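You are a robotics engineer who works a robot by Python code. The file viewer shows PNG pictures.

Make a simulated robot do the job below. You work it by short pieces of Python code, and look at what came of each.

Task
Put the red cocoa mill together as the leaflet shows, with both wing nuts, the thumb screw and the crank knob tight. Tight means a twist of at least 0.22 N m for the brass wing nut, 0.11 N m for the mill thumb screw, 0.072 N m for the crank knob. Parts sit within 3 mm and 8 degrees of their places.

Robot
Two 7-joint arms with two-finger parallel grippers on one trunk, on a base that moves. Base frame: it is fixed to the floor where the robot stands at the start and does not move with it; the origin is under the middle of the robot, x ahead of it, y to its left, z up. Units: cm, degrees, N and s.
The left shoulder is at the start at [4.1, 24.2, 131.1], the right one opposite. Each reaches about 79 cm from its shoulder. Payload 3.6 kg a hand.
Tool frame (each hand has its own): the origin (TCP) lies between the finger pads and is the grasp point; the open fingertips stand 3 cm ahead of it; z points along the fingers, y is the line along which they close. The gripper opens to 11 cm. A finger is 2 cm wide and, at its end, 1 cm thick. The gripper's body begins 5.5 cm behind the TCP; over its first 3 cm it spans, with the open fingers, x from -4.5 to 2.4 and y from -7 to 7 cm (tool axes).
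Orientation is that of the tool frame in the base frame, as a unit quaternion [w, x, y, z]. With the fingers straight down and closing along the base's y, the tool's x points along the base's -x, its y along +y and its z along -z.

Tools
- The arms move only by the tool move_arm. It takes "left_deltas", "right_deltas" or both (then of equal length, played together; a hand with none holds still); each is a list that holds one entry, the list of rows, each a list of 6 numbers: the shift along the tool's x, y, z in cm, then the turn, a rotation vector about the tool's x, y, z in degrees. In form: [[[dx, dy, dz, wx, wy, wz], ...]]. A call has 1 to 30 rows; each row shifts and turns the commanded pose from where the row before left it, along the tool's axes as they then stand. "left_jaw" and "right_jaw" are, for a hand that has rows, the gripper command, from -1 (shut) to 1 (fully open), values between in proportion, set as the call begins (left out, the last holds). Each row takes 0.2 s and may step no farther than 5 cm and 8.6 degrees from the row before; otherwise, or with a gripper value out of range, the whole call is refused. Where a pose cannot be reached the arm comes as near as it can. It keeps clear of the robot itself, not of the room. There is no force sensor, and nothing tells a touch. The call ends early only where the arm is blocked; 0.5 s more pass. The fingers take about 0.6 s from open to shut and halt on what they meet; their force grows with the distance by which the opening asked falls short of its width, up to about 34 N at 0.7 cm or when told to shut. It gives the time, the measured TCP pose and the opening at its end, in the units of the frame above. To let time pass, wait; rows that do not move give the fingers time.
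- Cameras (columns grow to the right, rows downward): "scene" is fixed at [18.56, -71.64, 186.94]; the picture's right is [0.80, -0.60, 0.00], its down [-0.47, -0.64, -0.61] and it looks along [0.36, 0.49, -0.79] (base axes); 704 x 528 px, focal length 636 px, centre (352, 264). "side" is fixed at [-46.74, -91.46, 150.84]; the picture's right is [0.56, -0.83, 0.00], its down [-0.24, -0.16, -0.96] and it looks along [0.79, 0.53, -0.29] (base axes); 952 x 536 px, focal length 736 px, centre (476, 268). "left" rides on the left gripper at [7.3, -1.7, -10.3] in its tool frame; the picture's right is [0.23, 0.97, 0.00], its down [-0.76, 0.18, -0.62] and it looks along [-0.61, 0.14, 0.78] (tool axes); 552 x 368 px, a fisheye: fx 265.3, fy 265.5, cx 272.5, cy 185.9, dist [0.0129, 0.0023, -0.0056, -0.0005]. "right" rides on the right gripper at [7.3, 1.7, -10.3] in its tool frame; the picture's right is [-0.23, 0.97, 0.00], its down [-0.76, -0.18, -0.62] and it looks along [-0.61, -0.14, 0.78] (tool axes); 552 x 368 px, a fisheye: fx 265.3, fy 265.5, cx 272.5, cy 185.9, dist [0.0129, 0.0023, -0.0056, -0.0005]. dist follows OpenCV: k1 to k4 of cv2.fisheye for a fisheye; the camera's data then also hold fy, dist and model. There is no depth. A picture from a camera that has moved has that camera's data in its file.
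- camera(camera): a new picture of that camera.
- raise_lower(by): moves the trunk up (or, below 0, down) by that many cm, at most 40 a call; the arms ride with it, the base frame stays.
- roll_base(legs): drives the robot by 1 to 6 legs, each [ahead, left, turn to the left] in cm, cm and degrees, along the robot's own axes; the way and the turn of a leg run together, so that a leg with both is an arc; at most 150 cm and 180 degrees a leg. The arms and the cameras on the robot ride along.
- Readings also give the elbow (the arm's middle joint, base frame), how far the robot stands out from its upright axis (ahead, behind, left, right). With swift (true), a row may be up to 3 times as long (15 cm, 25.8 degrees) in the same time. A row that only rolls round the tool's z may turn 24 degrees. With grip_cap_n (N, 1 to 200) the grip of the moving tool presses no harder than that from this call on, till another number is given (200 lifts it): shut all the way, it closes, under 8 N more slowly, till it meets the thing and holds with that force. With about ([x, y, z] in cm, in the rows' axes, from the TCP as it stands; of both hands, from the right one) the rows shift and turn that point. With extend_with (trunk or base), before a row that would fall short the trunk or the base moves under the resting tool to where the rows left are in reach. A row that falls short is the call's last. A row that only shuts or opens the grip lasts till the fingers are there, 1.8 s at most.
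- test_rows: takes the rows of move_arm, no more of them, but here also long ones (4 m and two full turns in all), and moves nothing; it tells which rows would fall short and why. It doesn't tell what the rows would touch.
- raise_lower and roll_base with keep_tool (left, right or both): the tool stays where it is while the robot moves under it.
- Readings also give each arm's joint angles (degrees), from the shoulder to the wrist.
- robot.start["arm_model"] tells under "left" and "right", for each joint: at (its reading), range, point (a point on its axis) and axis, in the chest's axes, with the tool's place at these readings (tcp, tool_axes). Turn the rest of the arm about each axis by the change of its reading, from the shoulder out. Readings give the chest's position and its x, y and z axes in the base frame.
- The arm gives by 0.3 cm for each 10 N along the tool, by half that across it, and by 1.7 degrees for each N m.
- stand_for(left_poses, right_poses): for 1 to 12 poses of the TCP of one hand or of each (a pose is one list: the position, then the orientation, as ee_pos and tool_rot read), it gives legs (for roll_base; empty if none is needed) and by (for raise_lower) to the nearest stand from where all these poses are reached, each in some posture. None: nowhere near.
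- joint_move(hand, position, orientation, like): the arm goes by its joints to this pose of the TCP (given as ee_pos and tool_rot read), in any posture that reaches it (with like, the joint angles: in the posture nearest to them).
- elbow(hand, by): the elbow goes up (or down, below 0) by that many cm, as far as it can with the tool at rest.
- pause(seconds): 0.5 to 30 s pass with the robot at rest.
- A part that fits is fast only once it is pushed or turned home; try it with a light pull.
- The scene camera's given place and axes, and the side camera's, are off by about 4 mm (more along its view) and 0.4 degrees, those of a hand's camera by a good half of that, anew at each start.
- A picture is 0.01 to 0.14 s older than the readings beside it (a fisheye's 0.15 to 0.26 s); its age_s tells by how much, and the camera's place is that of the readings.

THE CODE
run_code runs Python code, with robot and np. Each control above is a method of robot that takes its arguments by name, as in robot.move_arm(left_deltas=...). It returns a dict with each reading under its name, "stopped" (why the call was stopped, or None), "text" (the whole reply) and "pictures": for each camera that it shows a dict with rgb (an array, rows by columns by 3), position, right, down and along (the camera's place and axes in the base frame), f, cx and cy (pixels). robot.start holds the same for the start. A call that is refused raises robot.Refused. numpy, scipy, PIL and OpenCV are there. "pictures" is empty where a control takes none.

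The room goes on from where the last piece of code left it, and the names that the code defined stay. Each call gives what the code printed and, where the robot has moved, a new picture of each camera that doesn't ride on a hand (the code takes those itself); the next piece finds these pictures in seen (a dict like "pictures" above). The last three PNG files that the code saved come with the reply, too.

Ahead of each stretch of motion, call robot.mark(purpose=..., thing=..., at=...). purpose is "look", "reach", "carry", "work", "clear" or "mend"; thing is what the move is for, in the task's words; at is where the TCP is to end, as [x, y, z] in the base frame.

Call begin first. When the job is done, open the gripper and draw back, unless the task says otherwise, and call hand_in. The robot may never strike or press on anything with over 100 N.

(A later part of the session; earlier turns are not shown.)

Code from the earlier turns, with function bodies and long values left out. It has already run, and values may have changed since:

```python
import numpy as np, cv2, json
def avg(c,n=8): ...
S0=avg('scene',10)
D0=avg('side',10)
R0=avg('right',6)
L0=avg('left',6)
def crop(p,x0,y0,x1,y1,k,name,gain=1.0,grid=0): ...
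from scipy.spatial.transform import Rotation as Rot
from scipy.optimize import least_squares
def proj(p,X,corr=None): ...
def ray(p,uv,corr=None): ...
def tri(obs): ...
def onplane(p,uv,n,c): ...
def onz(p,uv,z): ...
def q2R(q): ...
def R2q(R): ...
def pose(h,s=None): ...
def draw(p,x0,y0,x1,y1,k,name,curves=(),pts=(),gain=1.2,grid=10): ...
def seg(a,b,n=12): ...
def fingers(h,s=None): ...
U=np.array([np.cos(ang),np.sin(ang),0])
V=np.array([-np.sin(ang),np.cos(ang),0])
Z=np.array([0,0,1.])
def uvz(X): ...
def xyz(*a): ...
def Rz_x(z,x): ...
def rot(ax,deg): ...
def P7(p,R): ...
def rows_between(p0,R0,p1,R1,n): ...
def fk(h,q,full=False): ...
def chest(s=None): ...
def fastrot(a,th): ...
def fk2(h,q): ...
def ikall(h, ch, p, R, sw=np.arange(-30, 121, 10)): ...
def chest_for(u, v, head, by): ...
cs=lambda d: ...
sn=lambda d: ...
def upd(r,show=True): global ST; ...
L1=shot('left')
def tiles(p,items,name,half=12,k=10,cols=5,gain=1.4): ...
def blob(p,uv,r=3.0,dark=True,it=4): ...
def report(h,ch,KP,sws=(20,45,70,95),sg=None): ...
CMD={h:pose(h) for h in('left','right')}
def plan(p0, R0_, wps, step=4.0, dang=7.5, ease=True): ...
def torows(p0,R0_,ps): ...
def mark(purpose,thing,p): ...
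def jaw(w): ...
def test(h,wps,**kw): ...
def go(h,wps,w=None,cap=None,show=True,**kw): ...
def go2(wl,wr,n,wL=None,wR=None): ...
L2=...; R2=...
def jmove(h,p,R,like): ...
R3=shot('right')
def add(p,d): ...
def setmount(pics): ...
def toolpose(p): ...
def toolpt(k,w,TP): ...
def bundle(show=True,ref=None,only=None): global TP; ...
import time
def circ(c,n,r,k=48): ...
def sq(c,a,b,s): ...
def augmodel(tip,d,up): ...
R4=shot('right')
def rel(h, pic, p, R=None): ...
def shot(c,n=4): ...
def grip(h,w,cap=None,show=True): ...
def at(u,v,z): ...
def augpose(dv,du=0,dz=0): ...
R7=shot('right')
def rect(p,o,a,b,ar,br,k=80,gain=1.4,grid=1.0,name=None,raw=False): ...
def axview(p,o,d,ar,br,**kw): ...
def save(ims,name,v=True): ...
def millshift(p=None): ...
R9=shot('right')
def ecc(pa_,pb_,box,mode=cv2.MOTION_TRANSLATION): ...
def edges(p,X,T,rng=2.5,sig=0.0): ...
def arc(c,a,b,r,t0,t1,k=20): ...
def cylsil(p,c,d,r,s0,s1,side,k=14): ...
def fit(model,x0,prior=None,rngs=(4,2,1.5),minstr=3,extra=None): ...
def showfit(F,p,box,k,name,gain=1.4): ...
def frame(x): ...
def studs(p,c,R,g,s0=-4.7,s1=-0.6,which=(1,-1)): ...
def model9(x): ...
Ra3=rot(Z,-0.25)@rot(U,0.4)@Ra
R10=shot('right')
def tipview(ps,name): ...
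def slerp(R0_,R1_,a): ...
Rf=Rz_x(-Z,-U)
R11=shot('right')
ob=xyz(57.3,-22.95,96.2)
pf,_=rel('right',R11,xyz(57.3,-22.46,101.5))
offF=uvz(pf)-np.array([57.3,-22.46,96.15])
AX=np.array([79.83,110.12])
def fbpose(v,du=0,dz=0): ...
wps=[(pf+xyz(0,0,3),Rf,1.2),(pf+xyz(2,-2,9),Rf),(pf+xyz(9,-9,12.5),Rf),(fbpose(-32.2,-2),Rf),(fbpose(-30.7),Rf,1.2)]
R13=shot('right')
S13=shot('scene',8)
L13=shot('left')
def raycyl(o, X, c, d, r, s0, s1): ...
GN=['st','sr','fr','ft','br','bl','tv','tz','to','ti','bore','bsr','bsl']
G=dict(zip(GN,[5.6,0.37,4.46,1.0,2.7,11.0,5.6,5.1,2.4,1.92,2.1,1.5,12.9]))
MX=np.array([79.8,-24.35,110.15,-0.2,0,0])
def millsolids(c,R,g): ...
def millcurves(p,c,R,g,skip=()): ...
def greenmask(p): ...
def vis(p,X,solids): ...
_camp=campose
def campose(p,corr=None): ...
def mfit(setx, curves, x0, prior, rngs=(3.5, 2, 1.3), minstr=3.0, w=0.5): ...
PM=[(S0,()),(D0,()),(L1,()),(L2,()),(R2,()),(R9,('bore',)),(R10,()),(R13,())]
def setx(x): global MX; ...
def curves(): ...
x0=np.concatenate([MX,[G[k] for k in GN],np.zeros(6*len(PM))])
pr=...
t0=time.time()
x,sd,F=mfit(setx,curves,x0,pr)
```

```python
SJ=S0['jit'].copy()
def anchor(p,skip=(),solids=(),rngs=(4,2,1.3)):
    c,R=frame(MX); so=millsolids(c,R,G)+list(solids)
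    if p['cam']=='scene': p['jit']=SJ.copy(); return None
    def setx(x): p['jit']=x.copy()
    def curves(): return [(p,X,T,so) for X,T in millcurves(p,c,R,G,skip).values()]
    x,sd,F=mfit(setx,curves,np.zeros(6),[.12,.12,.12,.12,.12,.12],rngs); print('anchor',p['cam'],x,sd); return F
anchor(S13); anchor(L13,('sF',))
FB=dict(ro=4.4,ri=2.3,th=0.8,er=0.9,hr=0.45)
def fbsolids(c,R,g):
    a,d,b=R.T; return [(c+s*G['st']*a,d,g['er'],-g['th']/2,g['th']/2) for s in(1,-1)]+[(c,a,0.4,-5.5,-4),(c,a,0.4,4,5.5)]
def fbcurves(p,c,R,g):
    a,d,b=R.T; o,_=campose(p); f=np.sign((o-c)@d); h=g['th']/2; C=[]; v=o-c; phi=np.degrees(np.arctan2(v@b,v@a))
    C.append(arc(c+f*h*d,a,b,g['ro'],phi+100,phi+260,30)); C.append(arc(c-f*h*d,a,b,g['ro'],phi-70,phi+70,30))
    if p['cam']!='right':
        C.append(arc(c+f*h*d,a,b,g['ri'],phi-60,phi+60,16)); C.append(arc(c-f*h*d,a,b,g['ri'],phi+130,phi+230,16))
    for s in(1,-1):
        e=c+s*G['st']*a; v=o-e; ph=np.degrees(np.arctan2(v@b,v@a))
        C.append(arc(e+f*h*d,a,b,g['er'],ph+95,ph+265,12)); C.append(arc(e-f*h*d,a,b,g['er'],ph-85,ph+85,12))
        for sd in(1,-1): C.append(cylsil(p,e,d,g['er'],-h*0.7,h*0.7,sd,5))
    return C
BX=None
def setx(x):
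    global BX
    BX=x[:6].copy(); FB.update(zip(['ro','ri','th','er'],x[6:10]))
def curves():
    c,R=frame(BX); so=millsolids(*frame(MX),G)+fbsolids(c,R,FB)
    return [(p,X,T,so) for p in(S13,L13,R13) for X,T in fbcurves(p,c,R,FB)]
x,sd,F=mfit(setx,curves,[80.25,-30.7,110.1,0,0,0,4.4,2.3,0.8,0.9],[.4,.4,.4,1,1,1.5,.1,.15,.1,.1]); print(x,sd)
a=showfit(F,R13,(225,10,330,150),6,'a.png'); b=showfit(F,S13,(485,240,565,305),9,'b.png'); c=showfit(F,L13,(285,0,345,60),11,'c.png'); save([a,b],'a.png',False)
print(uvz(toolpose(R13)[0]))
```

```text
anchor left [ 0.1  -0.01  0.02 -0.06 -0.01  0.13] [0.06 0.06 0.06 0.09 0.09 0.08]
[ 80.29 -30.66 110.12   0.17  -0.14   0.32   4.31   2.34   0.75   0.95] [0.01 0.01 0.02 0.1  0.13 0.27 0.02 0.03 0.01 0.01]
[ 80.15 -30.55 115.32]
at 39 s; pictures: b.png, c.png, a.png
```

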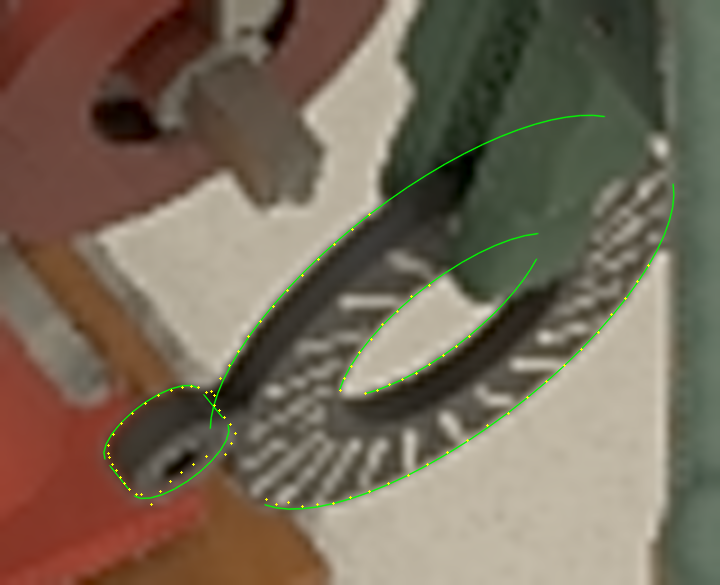

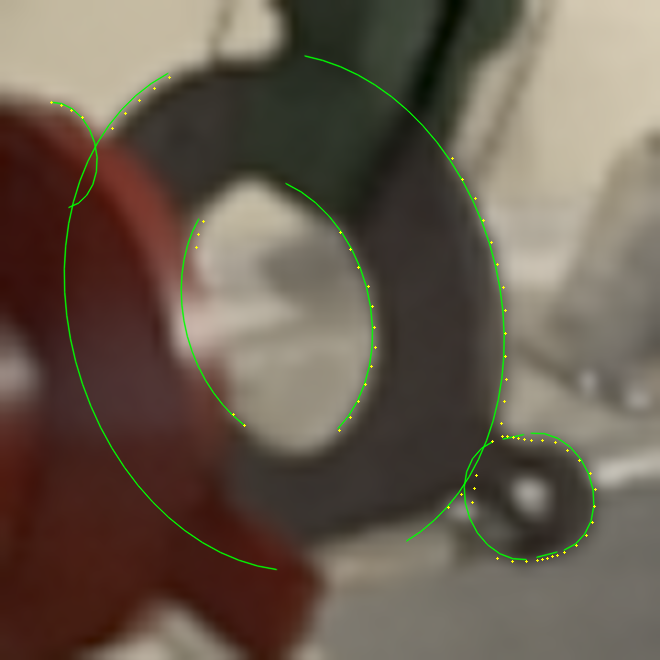

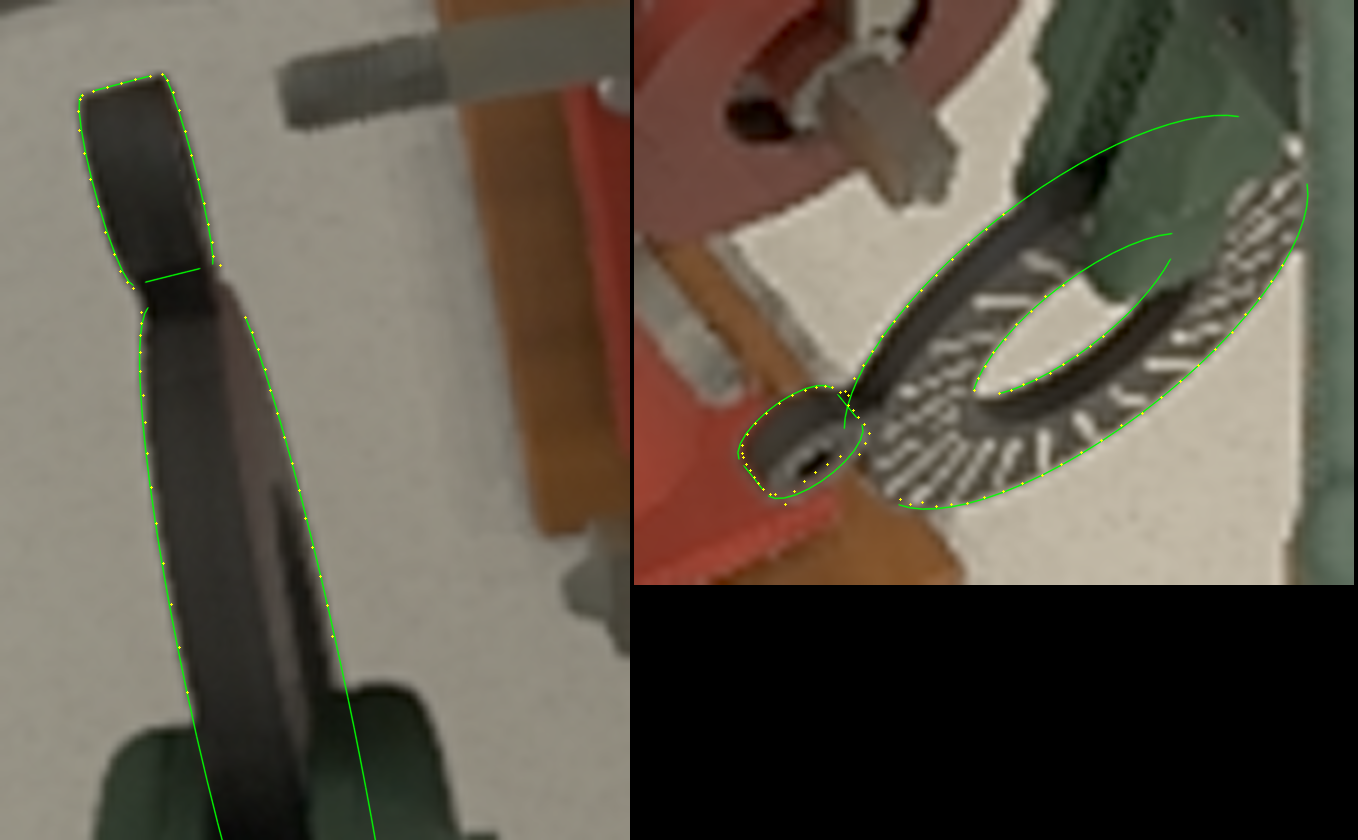

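```python
def about(p,R,c,Q): return c+Q@(p-c),Q@R
p,R=CMD['right']; p,R=about(p,R,xyz(*BX[:3]),rot(V,-0.25)@rot(Z,-0.25))
p=p+xyz(-0.44,0.65,-0.02)
go('right',[(p,R)],step=0.5)
R14=shot('right'); S14=shot('scene',8); L14=shot('left')
anchor(S14); anchor(L14,('sF',)); anchor(R14)
def setx(x):
    global BX
    BX=x[:6].copy()
def curves():
    c,R=frame(BX); so=millsolids(*frame(MX),G)+fbsolids(c,R,FB)
    return [(p,X,T,so) for p in(S14,L14,R14) for X,T in fbcurves(p,c,R,FB)]
x,sd,F=mfit(setx,curves,[79.86,-30.0,110.1,0,0,0],[.4,.4,.4,1,1,1.5]); print(x,sd)
a=showfit(F,R14,(225,10,330,150),6,'a.png'); b=showfit(F,S14,(485,240,565,305),9,'a.png'); save([a,b],'a.png',False)
```

```text
right t 40.0 [ 79.64 -29.79 115.44] err [ 0.05  0.1  -0.07] [-0.01  0.36 -0.01] w 0.73 q [  82.   15.  -61.   67.  123. -140.  115.] el [ 64. -52. 127.]
anchor left [ 0.13  0.   -0.   -0.05  0.01  0.11] [0.06 0.06 0.06 0.09 0.09 0.08]
anchor right [-0.22  0.03  0.28 -0.18  0.23 -0.17] [0.02 0.02 0.01 0.07 0.05 0.05]
[ 79.74 -29.93 110.22   0.13  -0.22  -0.35] [0.01 0.01 0.02 0.1  0.1  0.35]
at 40 s; pictures: scene, side, a.png
```

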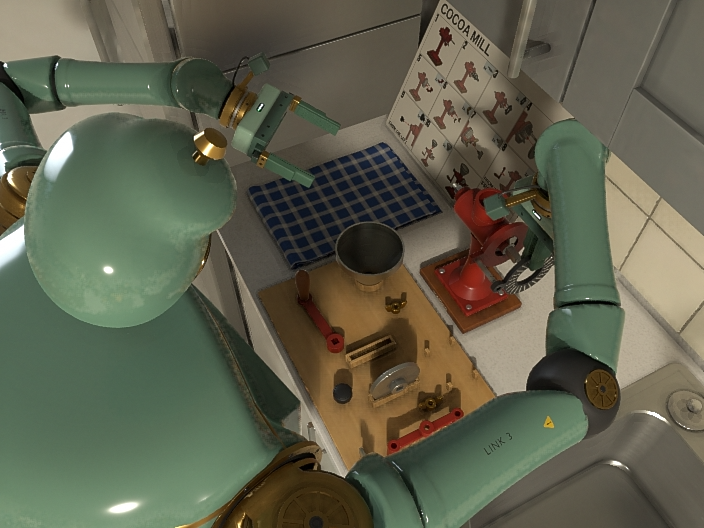

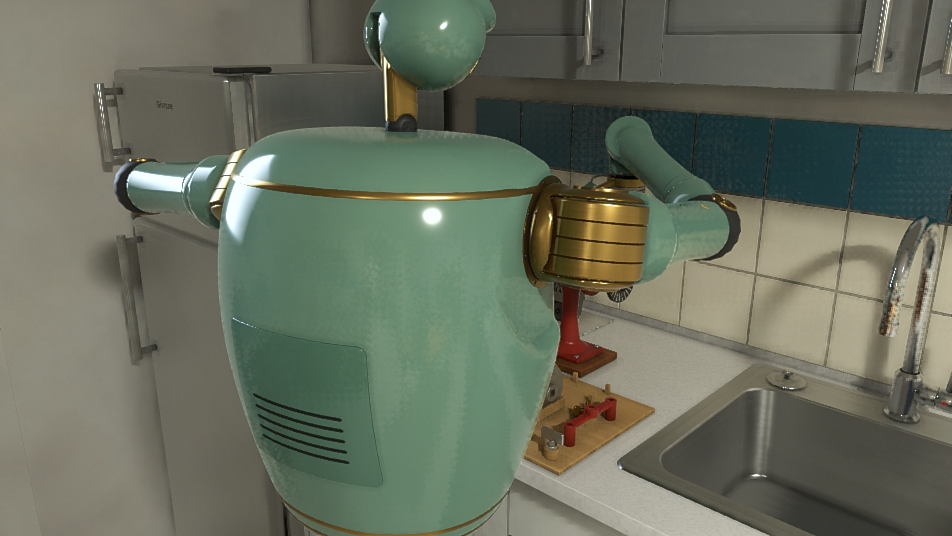

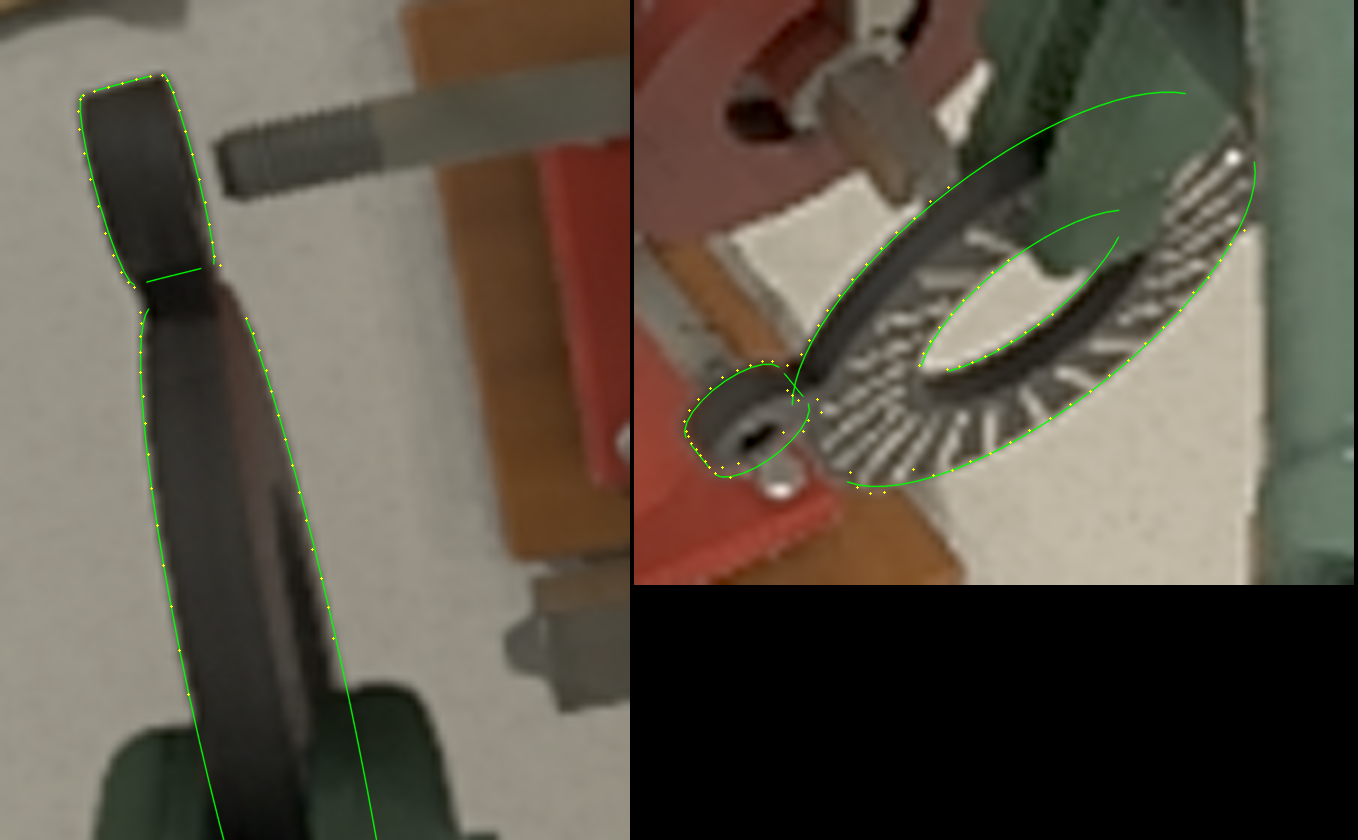

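```python
p,R=CMD['right']; p=p+xyz(0.08,0,-0.07)
mark('work','fixed burr onto the studs',p+xyz(0,4.0,0))
go('right',[(p+xyz(0,0.15,0),R),(p+xyz(0,1.0,0),R)],step=0.22)
R15=shot('right'); S15=shot('scene',6)
a=crop(R15,225,10,330,150,6,'a.png',1.4); b=crop(S15,475,235,565,305,9,'a.png',1.4); save([a,b],'a.png',False)
```

```text
right t 41.3 [ 79.79 -28.81 115.5 ] err [0.12 0.09 0.06] [-0.12  0.36  0.11] w 0.73 q [  82.   13.  -61.   65.  122. -139.  114.] el [ 64. -52. 126.]
at 41 s; pictures: scene, side, a.png
```

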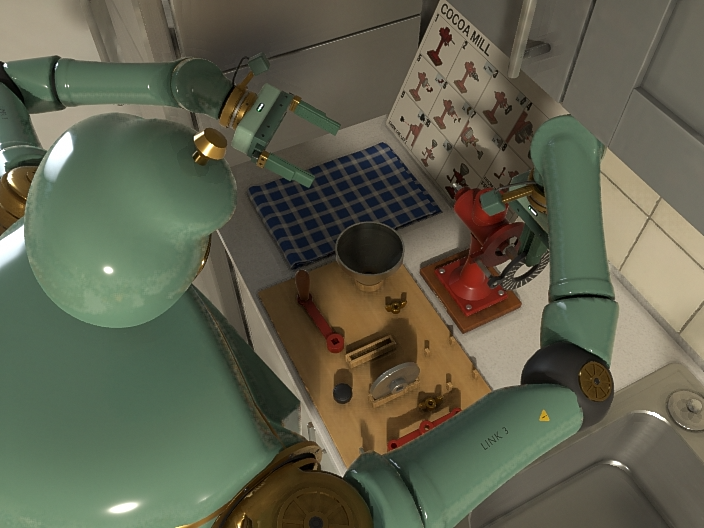

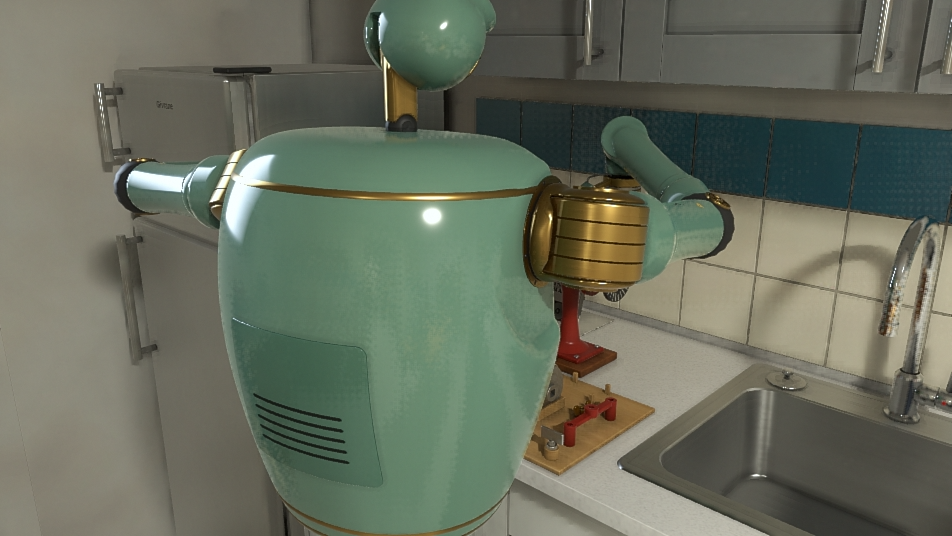

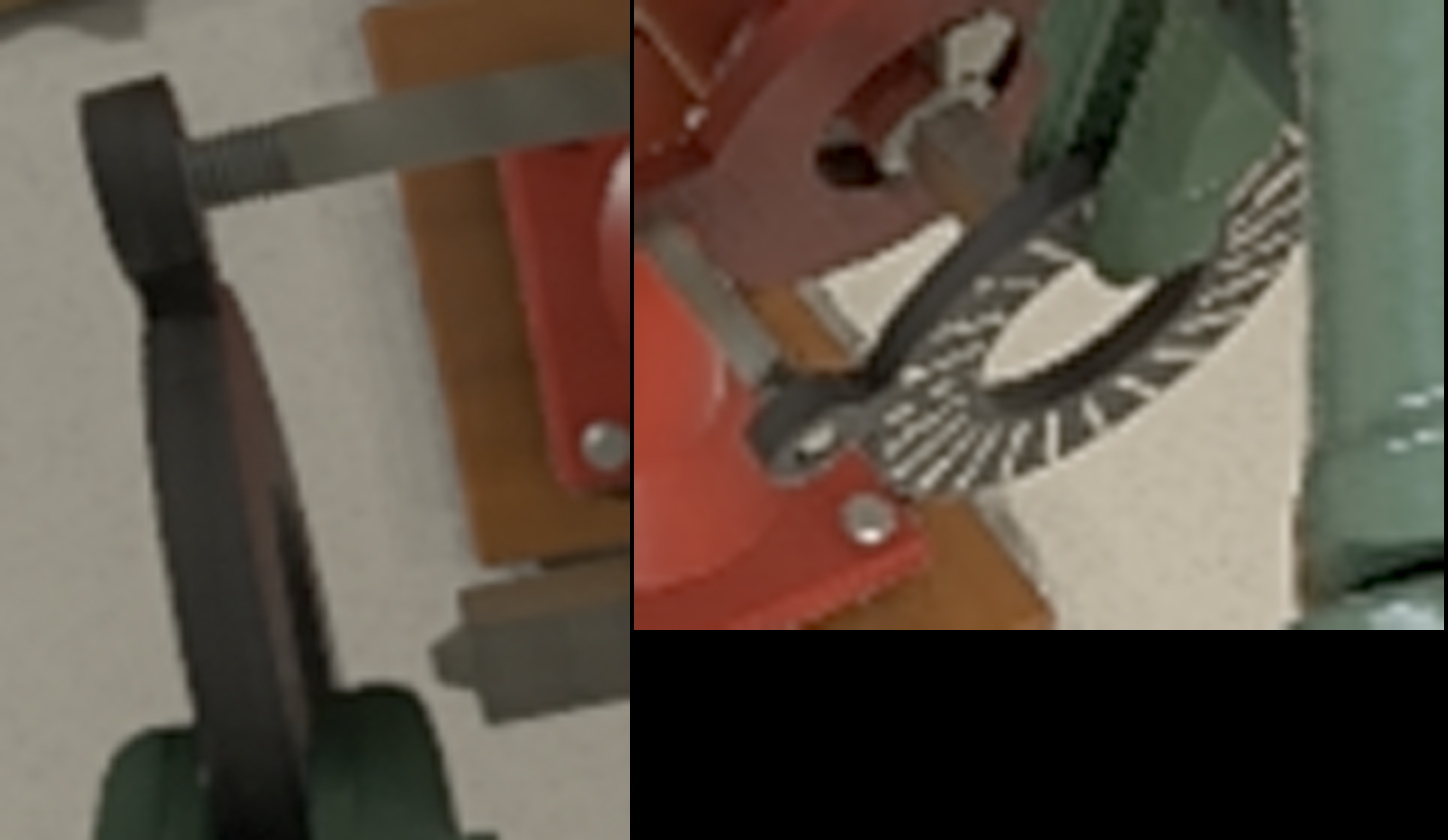

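```python
p,R=CMD['right']
go('right',[(p+xyz(0,2.75,0),R)],step=0.7)
e=uvz(pose('right')[0]-CMD['right'][0])
if abs(e[1])<0.3:
    grip('right',1.3)
    p,R=CMD['right']
    Rp=rot(Z,-0.13)@Rz_x(-Z*cs(12)+V*sn(12),-V)
    mark('work','fixed burr: press it home',xyz(79.8,-26.3,112.6))
    go('right',[(p+xyz(0,0,3.2),R)],step=1.2,show=False)
    wps=[(xyz(79.75,-29.4,118.3),slerp(R,Rp,0.88)),(xyz(79.75,-29.3,115.5),Rp),(xyz(79.75,-28.8,112.6),Rp,1.5)]
    print(test('right',wps))
    go('right',wps,w=5.4,step=2)
R16=shot('right'); S16=shot('scene',6)
crop(R16,0,0,552,368,2,'a.png',1.4); crop(S16,450,190,580,320,7,'b.png',1.4);
```

```text
right t 42.6 [ 79.72 -26.16 115.45] err [ 0.05 -0.02  0.01] [-0.11  0.24  0.11] w 0.73 q [  83.    8.  -61.   60.  119. -138.  112.] el [ 63. -49. 127.]
grip 1.32 [ 79.66 -26.11 115.54] None t 43.1
every row is in reach
right t 47.5 [ 79.64 -28.62 112.53] err [-0.11  0.18 -0.07] [0.04 0.2  0.03] w 5.42 q [  68.   13.  -43.   72.  109. -136.   18.] el [ 62. -53. 120.]
at 48 s; pictures: scene, side, a.png, b.png
```

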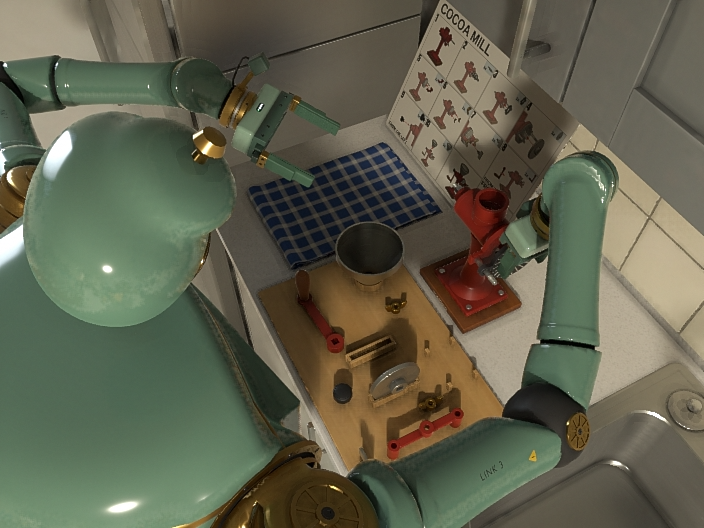

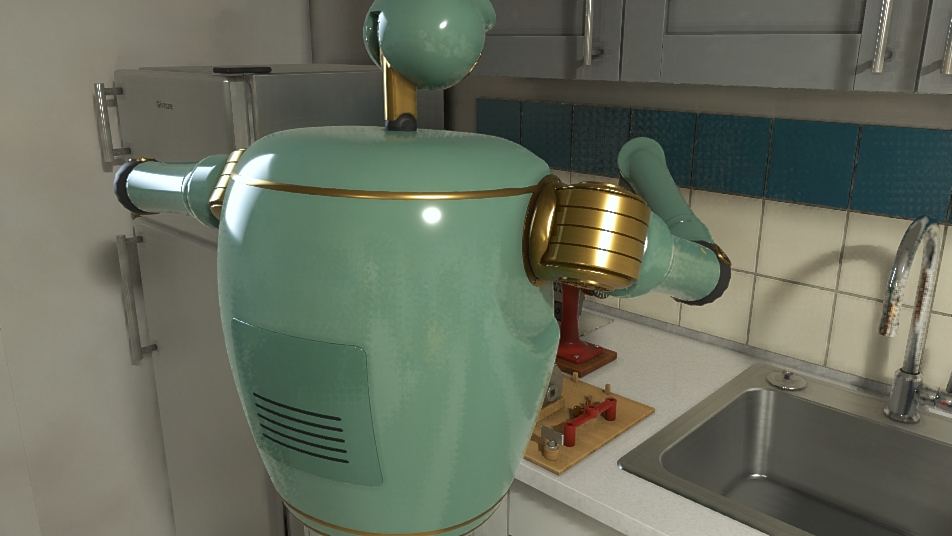

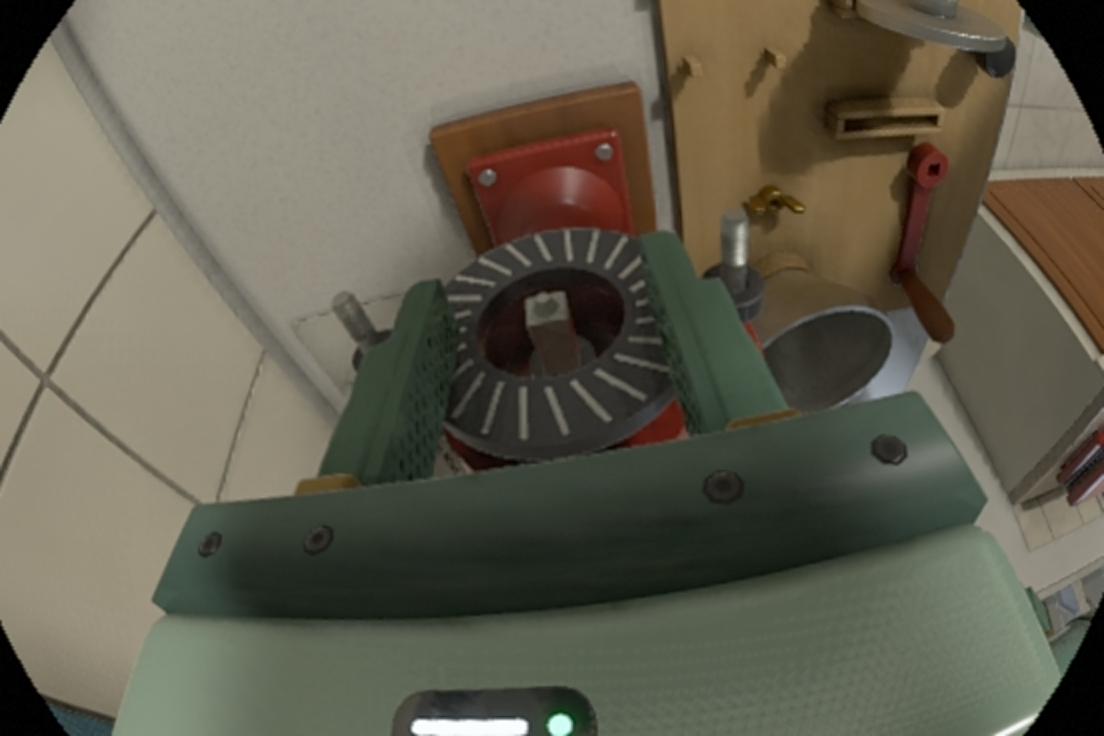

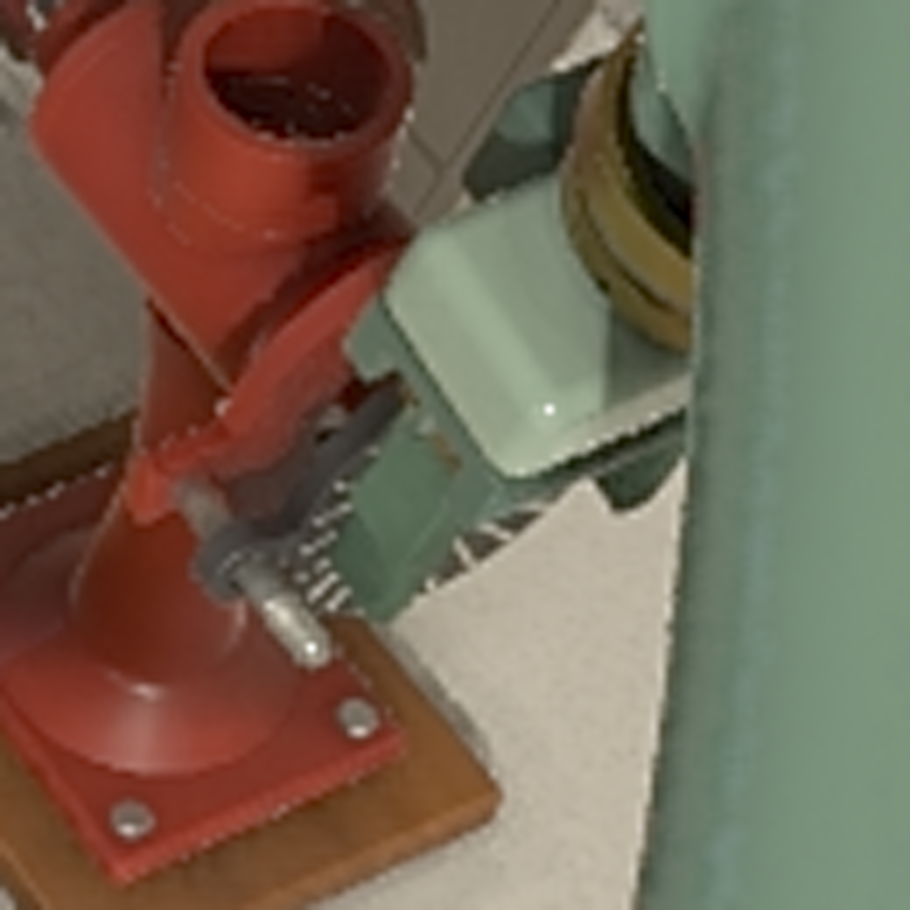

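```python
go('right',[(xyz(79.8,-27.0,112.6),Rp,0.6),(xyz(79.8,-26.3,112.6),Rp,0.25)])
R17=shot('right'); S17=shot('scene',6); L17=shot('left')
c,Rm_=frame(MX)
def fbdraw(v): return [circ(c+Rm_@[s*G['st'],v+dv,0],Rm_[:,1],0.95) for s in(1,-1) for dv in(-0.38,0.38)]+[circ(c+Rm_@[0,v-0.38,0],Rm_[:,1],r) for r in(4.31,2.34)]
S17['jit']=SJ
a=draw(R17,150,90,400,250,4,'a.png',fbdraw(-0.38),gain=1.4,grid=0); b=draw(S17,460,225,530,295,9,'b.png',fbdraw(-0.38),gain=1.4,grid=0); crop(L17,270,0,345,70,10,'c.png',1.5);
```

```text
right t 49.2 [ 79.85 -26.47 112.6 ] err [ 0.05 -0.17  0.  ] [-0.03  0.12 -0.07] w 5.42 q [  70.   10.  -43.   68.  106. -134.   16.] el [ 62. -51. 121.]
at 49 s; pictures: scene, side, a.png, b.png, c.png
```

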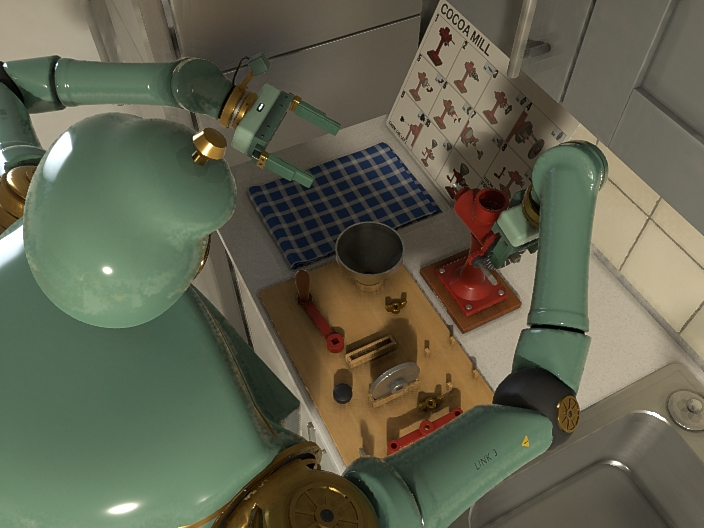

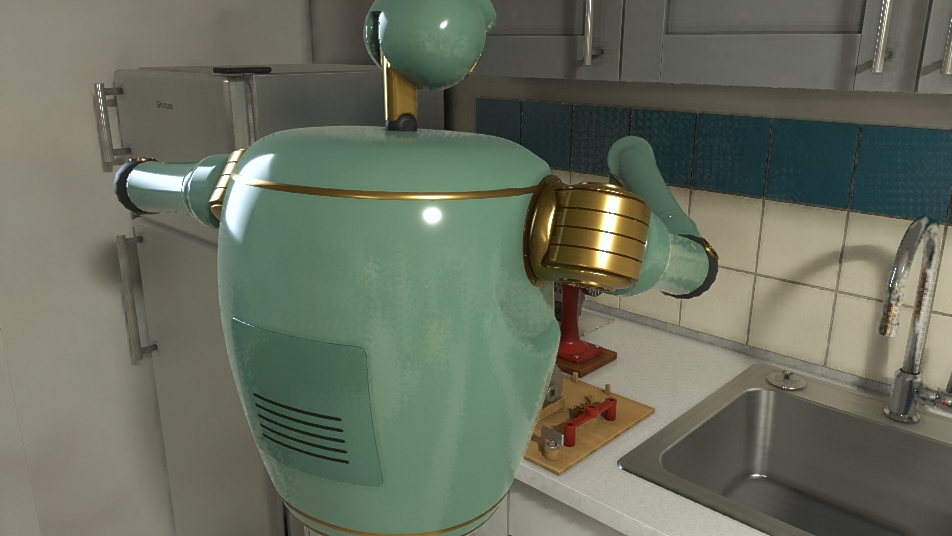

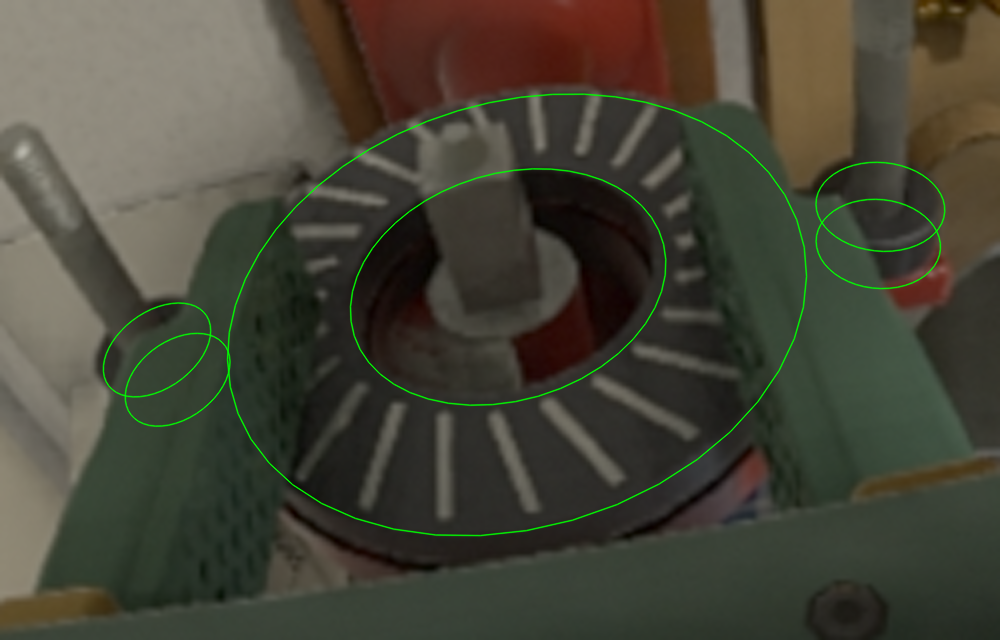

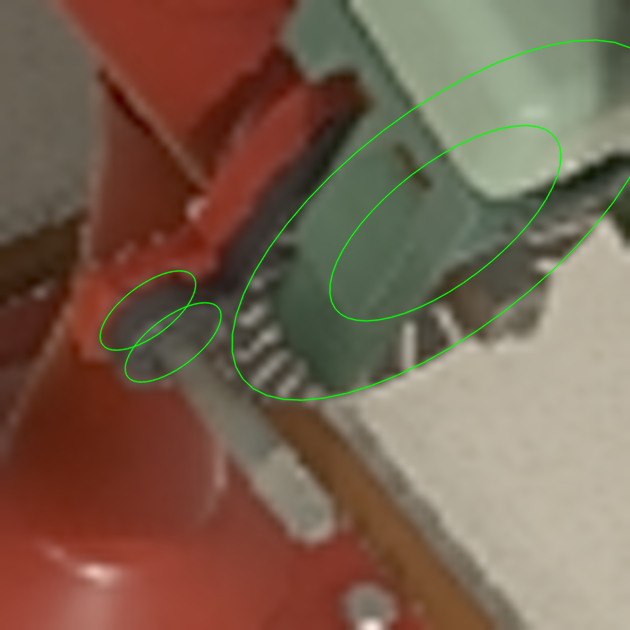

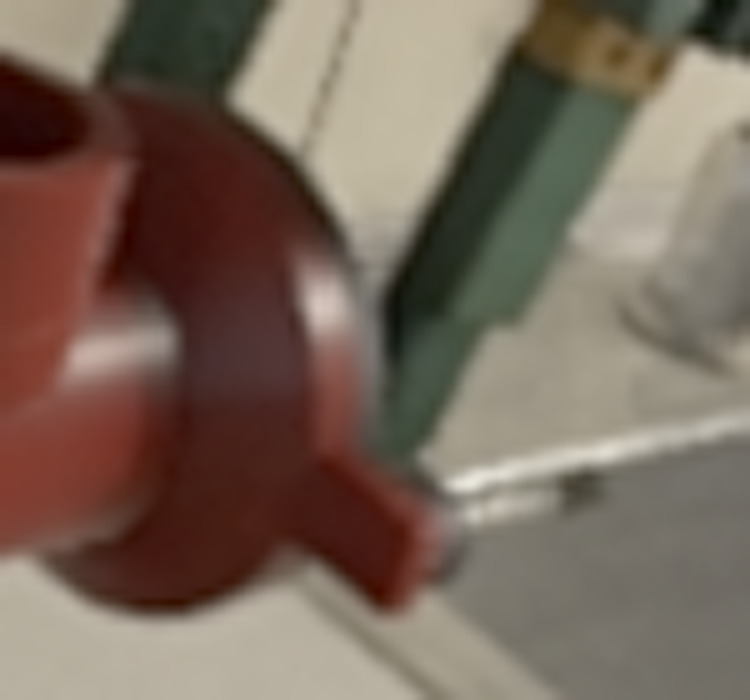

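```python
go('right',[(xyz(79.8,-26.05,112.6),Rp,0.25)])
R18=shot('right'); print(ecc(R17,R18,(230,110,330,225)))
oh=xyz(57.35,-32.04,96.02)
save([rect(p,oh,U,Z,(-2.5,2.5),(-2.5,2.5),k=90,grid=0.5) for p in(R4,R3,D0)],'a.png',False)
save([rect(p,xyz(57.35,-30.3,96.02),U,Z,(-5,5),(-5,5),k=60) for p in(R11,L0)],'b.png',False)
save([axview(p,oh,V,(-2,4),(-5,5),k=70,grid=0.5) for p in(R0,L1,R7)],'c.png',False)
```

```text
right t 49.9 [ 79.87 -26.52 112.71] err [ 0.07 -0.47  0.11] [-0.35 -0.06 -0.16] w 5.42 q [  70.    9.  -43.   68.  106. -134.   16.] el [ 62. -51. 121.]
(0.91, array([ 2.01, -0.88], dtype=float32))
right up = [ 0.86 -0.    0.51]
left up = [0.99 0.   0.14]
right up = [ 0.74  0.   -0.68]
at 50 s; pictures: scene, side, a.png, b.png, c.png
```

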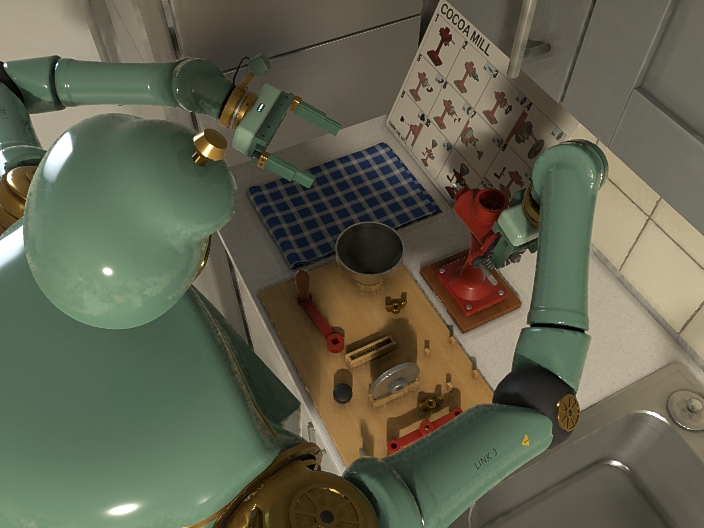

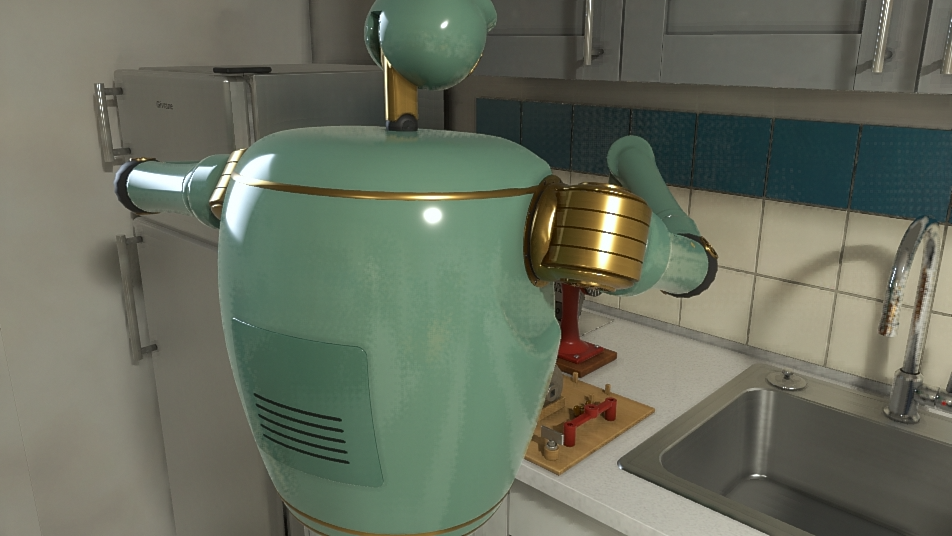

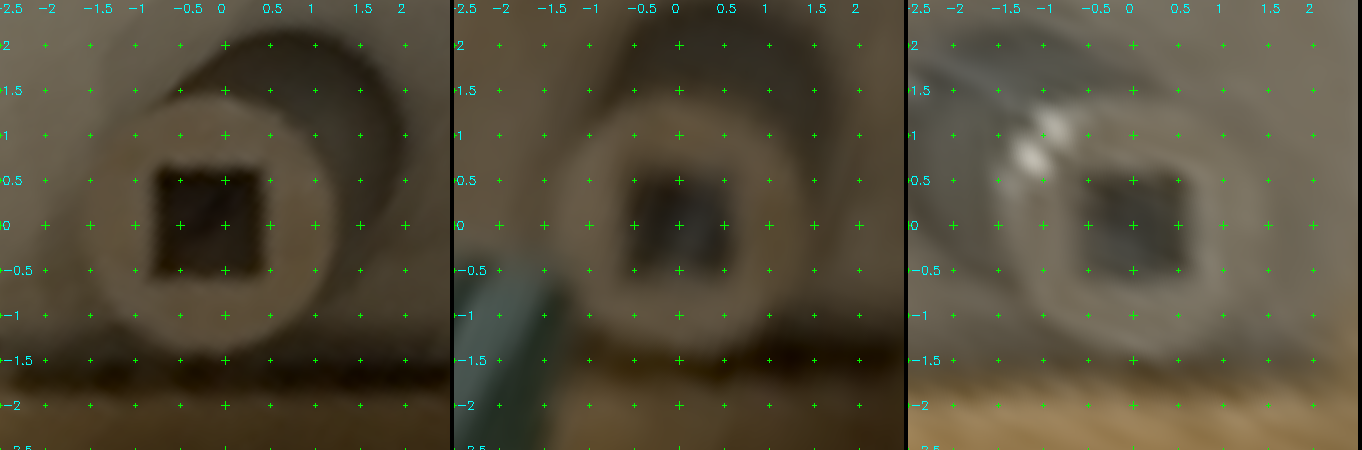

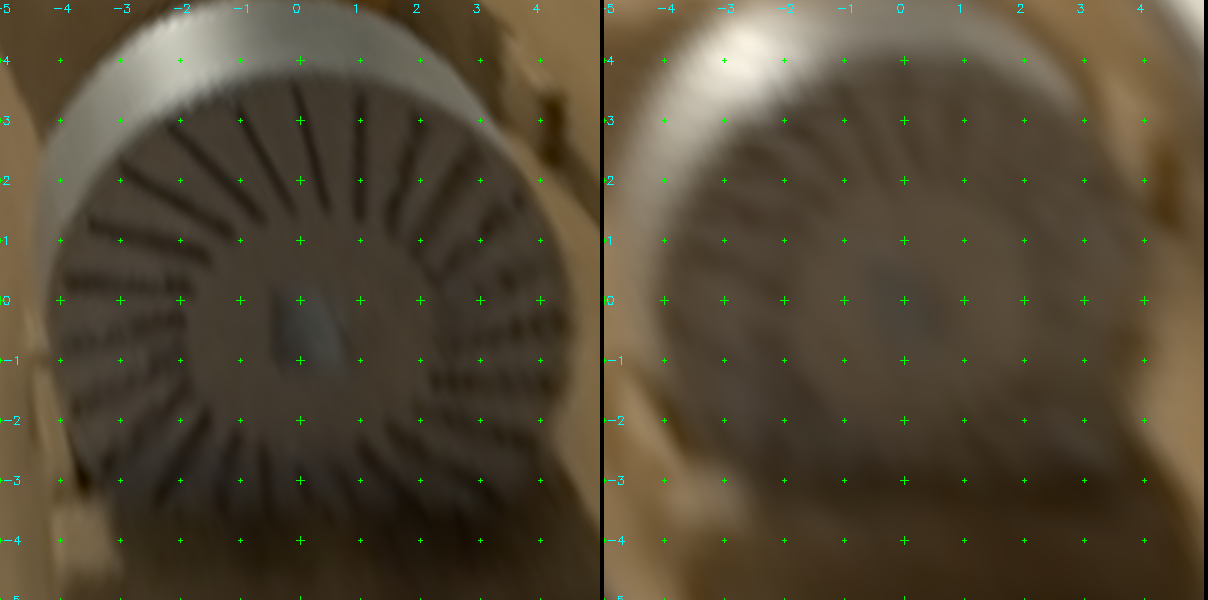

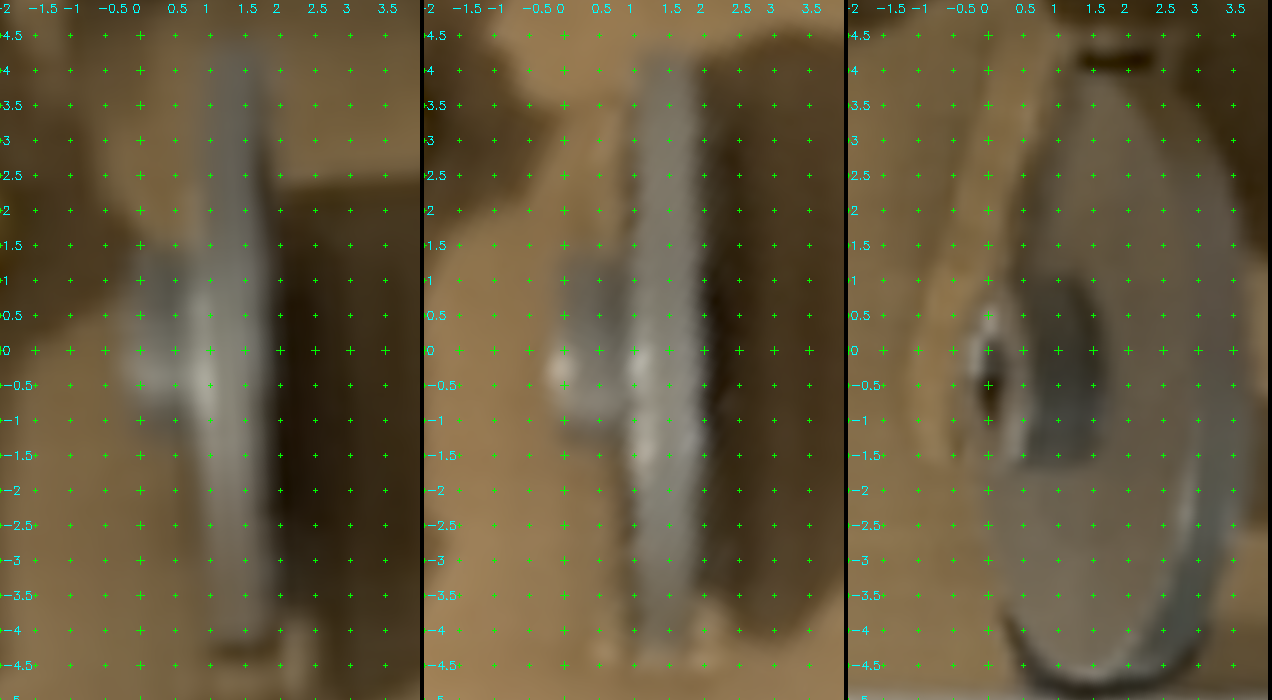

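```python
Rb=rot(Z,-0.0)@Rz_x(-Z*cs(6)+V*sn(6),-V); pb=xyz(57.35,-32.39,98.03)
mark('reach','turning burr (disc)',pb)
wps=[(xyz(79.8,-28,113.5),Rp,1.5),(xyz(78,-31,116.5),Rp),(xyz(66,-34,112.5),Rb),(xyz(58.5,-33.6,105),Rb),(pb+xyz(0,-0.7,2.2),Rb,2)]
print(test('right',wps))
go('right',wps,w=4.2,step=3)
R19=shot('right'); S19=shot('scene',8)
crop(R19,0,0,552,368,2,'a.png',1.4); S19['jit']=SJ; draw(S19,460,205,570,300,9,'b.png',fbdraw(-0.38),gain=1.4,grid=0);
```

```text
every row is in reach
right t 53.5 [ 57.04 -33.19 100.25] err [-0.31 -0.1   0.02] [-0.08  0.26 -0.16] w 4.21 q [  44.   30.  -61.  124.  102. -132.   50.] el [ 55. -63. 111.]
at 53 s; pictures: scene, side, a.png, b.png
```

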